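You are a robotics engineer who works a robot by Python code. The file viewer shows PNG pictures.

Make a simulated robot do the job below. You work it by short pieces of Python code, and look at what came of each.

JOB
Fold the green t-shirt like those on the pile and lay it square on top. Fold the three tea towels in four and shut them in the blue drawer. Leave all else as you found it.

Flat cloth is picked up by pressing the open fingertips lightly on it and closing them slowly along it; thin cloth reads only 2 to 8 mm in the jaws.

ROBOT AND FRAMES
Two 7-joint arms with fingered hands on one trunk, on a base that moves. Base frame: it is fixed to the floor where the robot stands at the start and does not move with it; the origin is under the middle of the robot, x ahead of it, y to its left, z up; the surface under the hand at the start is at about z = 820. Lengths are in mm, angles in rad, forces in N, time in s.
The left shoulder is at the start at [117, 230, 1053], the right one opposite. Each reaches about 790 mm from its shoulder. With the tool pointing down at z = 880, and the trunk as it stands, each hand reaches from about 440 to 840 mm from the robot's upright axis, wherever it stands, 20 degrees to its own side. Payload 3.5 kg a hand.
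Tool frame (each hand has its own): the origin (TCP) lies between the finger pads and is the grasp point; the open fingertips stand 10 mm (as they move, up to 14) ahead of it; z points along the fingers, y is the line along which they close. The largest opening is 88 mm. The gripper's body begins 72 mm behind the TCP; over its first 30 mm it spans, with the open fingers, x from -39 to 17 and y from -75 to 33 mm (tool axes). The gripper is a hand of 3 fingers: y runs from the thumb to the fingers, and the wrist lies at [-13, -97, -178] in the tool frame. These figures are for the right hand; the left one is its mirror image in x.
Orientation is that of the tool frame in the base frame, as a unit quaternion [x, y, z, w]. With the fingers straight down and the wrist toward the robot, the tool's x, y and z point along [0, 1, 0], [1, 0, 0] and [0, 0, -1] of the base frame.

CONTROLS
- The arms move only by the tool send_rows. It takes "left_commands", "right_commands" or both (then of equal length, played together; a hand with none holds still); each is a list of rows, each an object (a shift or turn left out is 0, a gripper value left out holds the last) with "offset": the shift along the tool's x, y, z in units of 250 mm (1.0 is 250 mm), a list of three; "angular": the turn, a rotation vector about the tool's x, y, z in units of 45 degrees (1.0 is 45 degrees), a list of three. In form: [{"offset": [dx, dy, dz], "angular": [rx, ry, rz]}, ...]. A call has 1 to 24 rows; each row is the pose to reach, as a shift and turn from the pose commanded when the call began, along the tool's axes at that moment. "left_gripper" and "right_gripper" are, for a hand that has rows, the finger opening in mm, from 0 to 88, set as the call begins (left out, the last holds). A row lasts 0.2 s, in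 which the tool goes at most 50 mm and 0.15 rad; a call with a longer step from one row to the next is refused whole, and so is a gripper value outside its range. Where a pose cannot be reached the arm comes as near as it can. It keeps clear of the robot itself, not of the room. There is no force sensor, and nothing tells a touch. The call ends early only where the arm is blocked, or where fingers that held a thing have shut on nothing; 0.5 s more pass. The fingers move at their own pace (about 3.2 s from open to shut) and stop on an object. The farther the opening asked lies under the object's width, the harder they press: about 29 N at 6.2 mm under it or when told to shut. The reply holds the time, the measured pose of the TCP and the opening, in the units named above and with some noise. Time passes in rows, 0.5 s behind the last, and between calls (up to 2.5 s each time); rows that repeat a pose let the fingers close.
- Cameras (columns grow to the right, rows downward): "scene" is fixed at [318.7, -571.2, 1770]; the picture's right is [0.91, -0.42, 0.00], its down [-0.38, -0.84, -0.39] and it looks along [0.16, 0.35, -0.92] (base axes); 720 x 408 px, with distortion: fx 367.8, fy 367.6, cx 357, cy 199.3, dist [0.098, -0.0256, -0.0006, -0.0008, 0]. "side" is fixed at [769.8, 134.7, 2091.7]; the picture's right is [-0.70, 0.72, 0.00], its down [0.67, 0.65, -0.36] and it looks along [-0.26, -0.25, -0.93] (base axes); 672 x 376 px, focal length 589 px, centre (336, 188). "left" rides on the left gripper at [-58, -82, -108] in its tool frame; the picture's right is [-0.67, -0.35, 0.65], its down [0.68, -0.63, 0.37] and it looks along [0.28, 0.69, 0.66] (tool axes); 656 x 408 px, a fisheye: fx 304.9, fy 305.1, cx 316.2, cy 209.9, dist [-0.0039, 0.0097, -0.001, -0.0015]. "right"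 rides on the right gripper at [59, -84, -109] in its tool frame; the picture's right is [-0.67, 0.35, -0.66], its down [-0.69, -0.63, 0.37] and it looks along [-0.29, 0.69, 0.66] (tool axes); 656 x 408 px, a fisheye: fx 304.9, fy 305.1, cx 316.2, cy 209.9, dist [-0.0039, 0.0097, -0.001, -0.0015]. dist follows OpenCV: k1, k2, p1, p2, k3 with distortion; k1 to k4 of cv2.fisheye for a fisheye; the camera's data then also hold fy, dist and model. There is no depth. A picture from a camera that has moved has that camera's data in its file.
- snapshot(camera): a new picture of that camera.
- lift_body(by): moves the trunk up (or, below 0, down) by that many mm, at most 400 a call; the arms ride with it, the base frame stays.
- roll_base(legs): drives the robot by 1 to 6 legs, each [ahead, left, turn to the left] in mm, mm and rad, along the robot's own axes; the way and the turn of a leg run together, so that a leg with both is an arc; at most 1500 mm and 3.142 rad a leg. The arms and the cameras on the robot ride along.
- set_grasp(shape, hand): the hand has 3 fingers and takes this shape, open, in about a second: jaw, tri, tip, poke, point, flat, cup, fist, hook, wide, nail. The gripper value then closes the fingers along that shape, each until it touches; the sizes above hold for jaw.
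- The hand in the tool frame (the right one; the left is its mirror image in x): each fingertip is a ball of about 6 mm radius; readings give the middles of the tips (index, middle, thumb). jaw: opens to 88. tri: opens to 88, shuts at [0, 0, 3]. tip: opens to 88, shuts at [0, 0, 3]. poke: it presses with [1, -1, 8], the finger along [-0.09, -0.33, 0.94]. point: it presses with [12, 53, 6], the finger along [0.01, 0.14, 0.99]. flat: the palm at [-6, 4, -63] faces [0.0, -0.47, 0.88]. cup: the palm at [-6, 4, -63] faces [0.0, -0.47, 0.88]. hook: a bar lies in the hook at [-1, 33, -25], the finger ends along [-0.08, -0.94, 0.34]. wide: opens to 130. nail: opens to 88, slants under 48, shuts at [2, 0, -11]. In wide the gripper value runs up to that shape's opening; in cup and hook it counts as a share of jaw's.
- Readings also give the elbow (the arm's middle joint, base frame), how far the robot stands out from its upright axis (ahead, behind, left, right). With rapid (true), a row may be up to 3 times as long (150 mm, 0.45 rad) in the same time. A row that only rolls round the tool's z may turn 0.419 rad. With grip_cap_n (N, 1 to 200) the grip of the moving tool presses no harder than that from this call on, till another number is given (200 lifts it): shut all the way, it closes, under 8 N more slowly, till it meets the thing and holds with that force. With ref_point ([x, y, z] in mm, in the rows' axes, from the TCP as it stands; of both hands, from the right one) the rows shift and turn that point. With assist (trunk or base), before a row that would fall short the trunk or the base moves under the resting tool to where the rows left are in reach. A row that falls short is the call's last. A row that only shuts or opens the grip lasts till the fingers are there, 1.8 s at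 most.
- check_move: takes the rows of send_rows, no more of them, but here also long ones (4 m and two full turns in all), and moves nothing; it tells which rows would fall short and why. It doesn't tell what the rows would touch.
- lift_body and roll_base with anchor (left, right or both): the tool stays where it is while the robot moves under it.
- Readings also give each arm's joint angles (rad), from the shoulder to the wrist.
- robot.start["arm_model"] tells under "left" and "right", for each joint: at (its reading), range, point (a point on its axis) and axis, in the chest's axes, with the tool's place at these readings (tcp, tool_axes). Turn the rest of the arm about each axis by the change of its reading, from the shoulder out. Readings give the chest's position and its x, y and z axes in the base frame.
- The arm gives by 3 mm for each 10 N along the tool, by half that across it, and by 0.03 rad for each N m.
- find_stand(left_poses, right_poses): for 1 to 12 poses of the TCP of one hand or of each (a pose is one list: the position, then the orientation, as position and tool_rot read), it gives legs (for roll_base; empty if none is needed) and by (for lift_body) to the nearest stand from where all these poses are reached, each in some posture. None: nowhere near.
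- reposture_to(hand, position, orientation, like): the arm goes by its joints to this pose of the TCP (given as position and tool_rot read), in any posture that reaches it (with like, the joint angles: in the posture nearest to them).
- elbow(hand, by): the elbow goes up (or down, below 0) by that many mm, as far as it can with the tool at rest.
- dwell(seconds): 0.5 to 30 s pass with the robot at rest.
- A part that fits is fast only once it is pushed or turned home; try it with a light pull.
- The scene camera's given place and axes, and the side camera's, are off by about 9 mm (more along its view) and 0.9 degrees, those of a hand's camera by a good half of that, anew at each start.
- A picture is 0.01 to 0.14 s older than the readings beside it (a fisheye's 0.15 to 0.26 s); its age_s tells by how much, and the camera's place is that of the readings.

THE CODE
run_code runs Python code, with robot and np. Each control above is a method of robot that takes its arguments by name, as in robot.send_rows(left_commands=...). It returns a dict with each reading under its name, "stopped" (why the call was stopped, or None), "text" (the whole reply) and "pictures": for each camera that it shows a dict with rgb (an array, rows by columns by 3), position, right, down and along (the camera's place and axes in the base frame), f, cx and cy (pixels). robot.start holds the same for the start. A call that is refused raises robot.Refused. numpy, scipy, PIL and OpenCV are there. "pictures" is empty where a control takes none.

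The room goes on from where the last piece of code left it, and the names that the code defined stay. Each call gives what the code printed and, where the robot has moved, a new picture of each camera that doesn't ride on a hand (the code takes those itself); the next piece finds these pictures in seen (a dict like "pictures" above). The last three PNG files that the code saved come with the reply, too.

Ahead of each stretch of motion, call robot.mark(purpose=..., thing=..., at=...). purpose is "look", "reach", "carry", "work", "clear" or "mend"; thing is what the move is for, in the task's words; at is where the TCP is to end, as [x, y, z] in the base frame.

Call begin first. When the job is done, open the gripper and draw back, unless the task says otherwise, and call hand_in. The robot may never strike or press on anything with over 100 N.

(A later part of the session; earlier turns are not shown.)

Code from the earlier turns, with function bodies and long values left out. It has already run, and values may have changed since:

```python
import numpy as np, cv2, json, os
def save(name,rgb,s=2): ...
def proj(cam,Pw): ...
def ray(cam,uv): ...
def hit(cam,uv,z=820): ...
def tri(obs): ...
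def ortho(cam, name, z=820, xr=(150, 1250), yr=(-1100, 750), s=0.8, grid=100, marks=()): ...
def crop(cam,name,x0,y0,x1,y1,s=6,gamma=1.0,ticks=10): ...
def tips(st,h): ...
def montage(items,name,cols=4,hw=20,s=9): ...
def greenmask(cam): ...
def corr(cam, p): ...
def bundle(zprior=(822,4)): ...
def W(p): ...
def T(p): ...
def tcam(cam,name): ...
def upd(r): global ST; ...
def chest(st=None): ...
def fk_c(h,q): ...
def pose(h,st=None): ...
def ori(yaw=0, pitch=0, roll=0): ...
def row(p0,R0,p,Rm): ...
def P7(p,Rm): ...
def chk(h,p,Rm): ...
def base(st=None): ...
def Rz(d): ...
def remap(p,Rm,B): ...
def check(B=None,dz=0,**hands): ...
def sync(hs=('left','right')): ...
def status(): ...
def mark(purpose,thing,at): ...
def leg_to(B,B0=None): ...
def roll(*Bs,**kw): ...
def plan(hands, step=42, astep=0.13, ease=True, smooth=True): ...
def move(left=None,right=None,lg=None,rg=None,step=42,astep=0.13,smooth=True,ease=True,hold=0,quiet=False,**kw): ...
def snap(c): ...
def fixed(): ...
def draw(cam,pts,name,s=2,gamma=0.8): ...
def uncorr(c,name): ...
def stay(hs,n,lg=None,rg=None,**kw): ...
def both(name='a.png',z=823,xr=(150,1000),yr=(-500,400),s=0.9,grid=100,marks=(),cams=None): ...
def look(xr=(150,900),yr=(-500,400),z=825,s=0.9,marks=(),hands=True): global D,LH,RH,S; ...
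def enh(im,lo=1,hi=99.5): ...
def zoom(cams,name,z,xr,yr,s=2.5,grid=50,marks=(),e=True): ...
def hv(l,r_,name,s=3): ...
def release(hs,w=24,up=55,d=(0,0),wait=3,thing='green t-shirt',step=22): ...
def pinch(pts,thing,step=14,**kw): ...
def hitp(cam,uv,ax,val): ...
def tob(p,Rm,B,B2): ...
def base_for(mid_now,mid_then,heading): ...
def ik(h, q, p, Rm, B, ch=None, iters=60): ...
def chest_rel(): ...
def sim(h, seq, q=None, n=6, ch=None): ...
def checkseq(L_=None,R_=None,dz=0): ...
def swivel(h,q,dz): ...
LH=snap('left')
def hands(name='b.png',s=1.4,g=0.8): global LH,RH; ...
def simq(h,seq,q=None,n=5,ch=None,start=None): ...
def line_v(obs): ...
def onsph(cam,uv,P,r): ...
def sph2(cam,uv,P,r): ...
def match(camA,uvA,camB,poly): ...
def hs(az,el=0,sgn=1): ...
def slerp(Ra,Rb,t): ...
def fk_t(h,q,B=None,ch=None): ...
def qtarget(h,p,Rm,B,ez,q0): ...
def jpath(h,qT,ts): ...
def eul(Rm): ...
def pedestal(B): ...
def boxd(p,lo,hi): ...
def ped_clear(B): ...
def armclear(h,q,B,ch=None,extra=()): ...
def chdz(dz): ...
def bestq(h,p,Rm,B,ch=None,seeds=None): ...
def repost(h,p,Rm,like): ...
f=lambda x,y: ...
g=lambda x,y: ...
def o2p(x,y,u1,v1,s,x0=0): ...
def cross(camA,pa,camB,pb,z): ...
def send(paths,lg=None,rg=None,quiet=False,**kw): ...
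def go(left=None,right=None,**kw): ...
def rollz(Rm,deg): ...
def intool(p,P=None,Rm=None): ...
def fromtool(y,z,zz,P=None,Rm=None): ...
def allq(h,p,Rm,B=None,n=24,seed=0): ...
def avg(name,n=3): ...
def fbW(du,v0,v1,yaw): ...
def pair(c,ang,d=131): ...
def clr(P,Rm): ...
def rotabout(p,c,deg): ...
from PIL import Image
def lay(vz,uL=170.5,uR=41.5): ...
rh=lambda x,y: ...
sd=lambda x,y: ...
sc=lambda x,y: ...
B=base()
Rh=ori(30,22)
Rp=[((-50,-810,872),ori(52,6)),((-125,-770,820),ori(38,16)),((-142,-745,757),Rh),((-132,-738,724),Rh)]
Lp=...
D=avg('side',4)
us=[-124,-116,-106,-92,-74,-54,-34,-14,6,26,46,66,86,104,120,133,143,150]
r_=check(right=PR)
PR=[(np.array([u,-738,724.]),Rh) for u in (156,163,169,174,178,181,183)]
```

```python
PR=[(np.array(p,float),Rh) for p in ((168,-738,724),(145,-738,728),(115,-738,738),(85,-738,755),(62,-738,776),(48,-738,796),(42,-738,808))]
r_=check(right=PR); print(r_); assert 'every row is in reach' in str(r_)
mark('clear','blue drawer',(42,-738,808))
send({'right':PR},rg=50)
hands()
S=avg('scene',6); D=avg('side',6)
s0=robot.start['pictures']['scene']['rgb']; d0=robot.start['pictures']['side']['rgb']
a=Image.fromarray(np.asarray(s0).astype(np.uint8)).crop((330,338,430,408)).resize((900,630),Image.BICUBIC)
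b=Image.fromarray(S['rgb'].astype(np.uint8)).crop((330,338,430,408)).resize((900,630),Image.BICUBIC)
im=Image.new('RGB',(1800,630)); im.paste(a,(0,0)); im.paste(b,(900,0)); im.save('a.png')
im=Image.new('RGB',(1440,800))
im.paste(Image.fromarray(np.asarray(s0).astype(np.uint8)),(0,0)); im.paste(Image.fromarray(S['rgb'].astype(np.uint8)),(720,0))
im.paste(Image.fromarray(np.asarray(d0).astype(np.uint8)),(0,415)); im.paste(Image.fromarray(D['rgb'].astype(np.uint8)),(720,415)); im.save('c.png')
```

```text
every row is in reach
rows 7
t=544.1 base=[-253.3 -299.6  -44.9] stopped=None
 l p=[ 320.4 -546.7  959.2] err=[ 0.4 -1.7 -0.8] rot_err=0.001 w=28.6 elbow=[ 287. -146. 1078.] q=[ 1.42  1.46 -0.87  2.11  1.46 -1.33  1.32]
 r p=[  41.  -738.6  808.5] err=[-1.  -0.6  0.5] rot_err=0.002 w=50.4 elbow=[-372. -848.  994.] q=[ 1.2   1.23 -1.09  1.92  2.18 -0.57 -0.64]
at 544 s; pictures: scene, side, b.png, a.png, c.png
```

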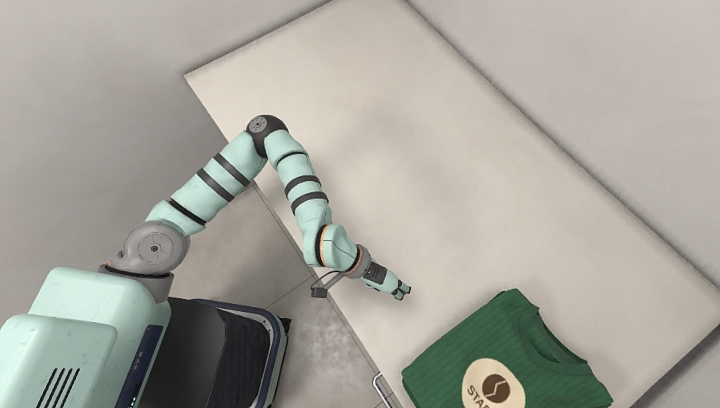

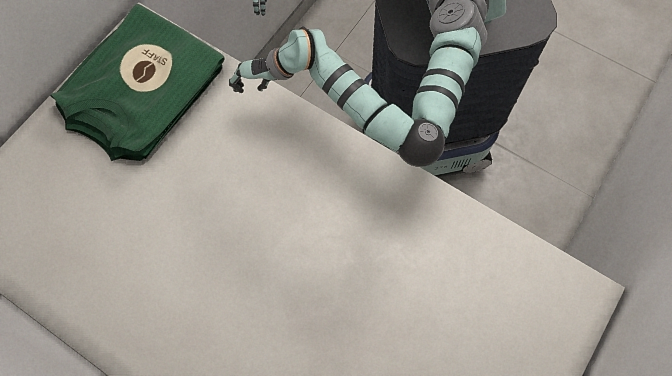

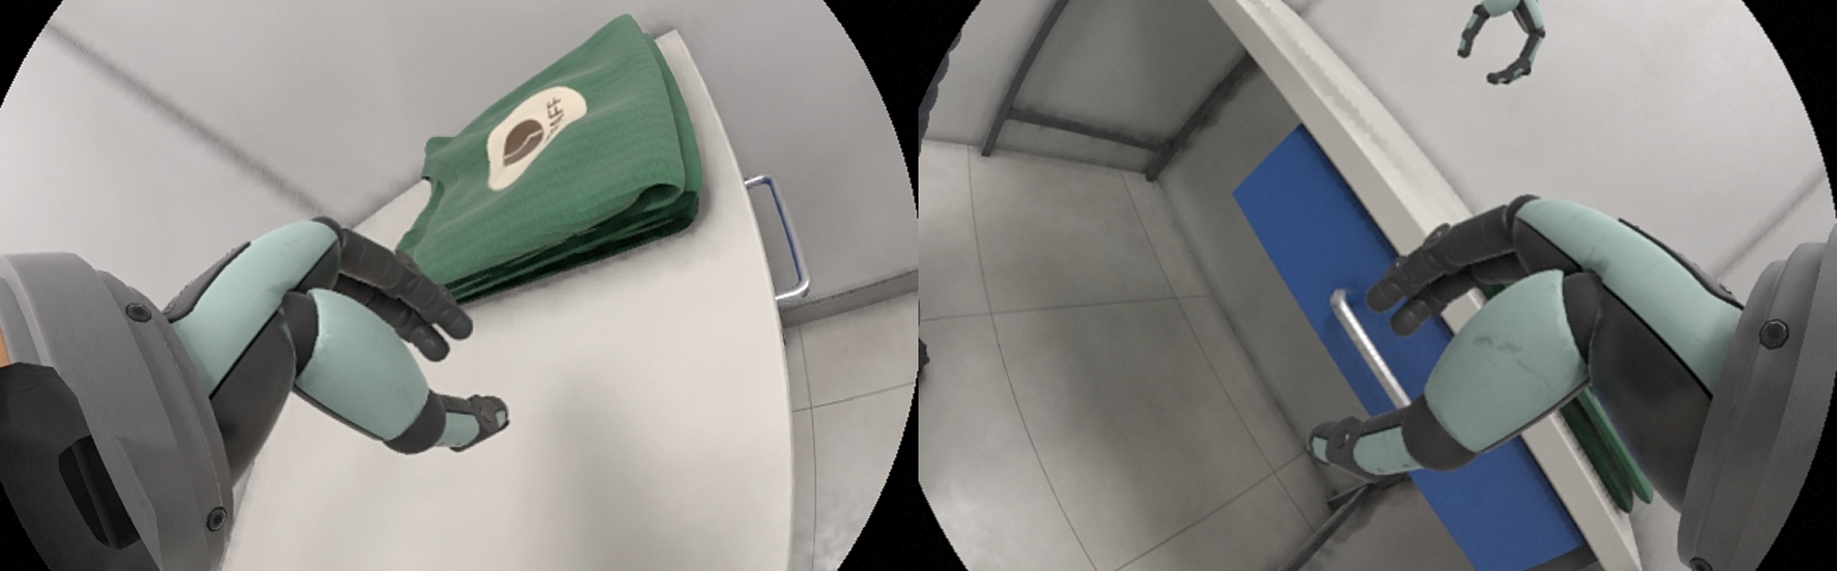

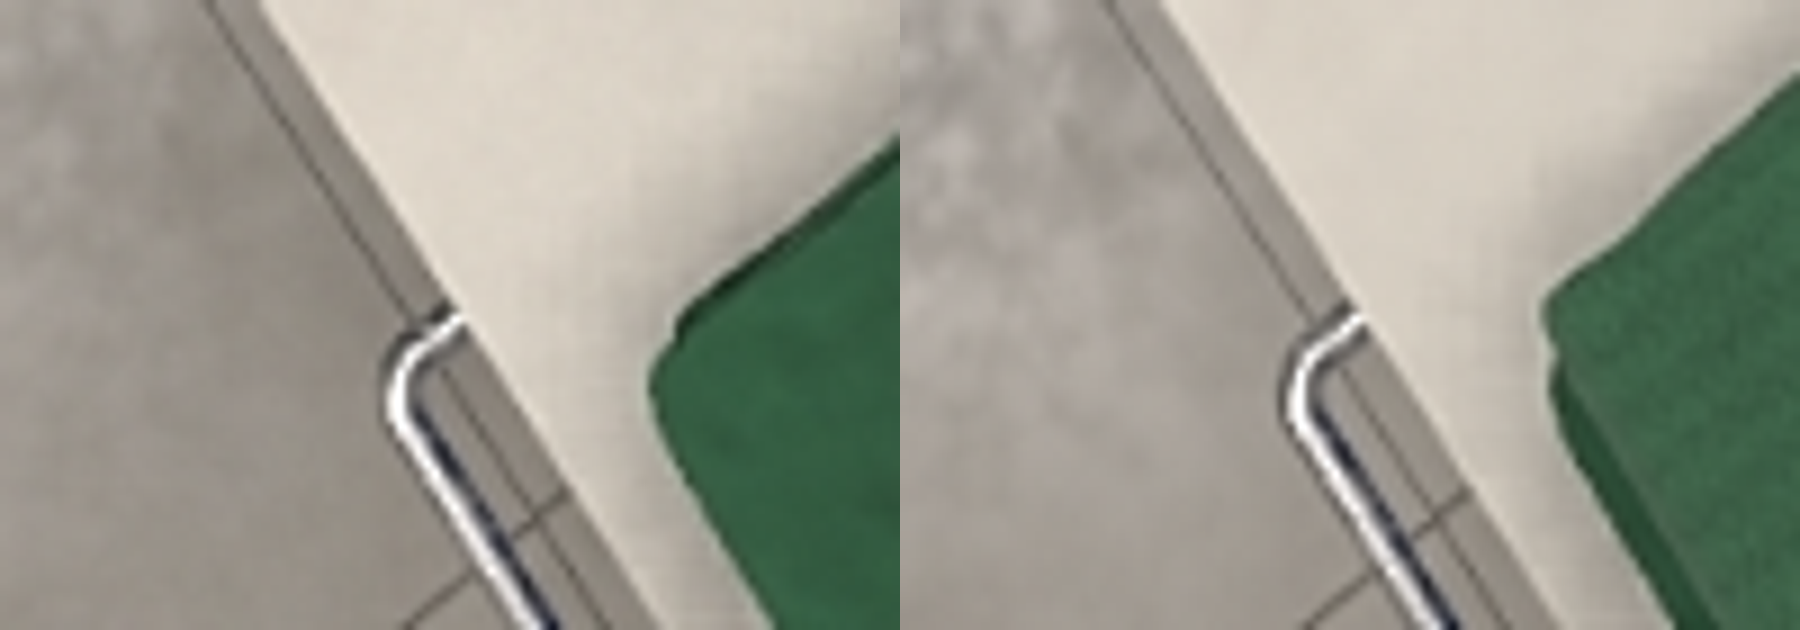

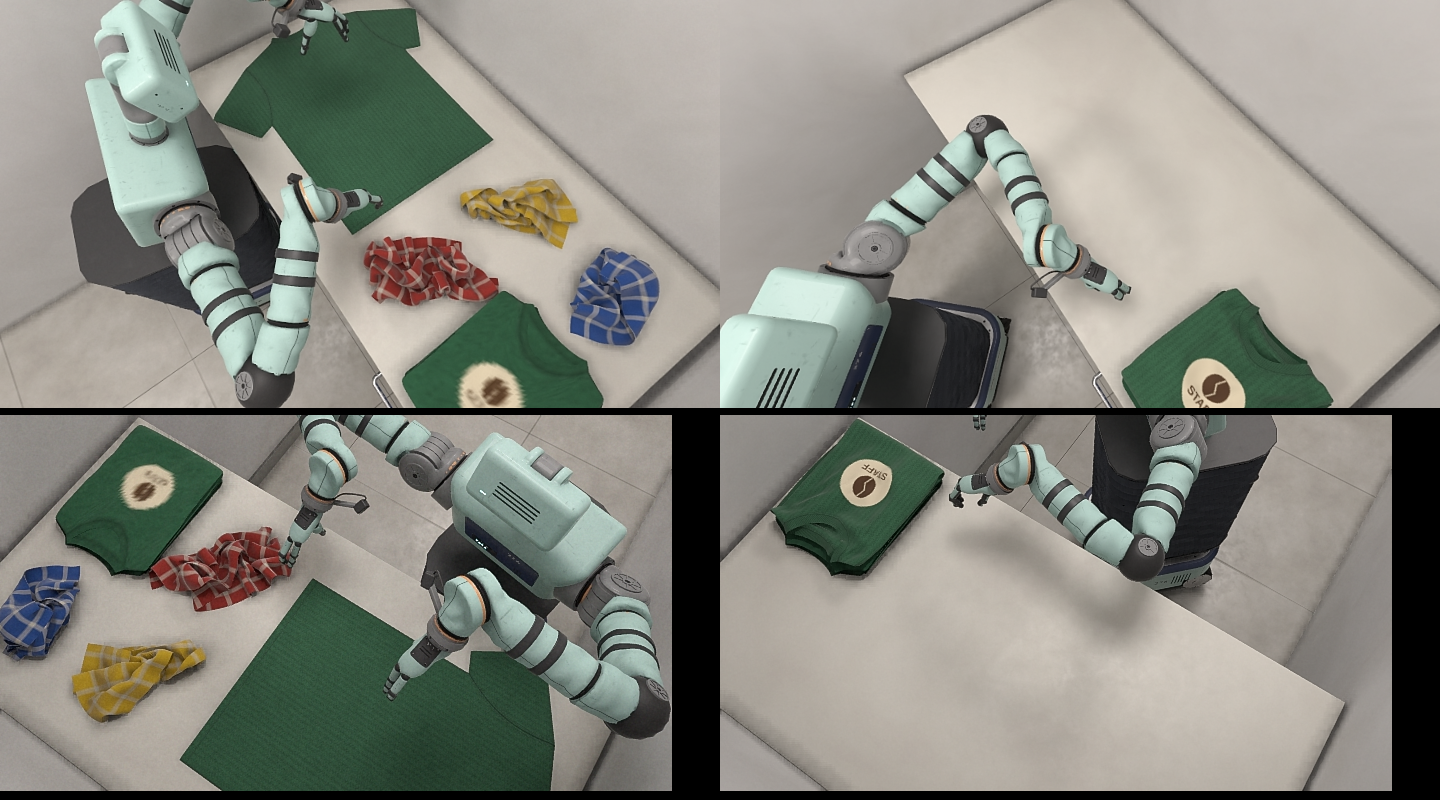

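Request:
hand_in()

```text
Handed in.
```

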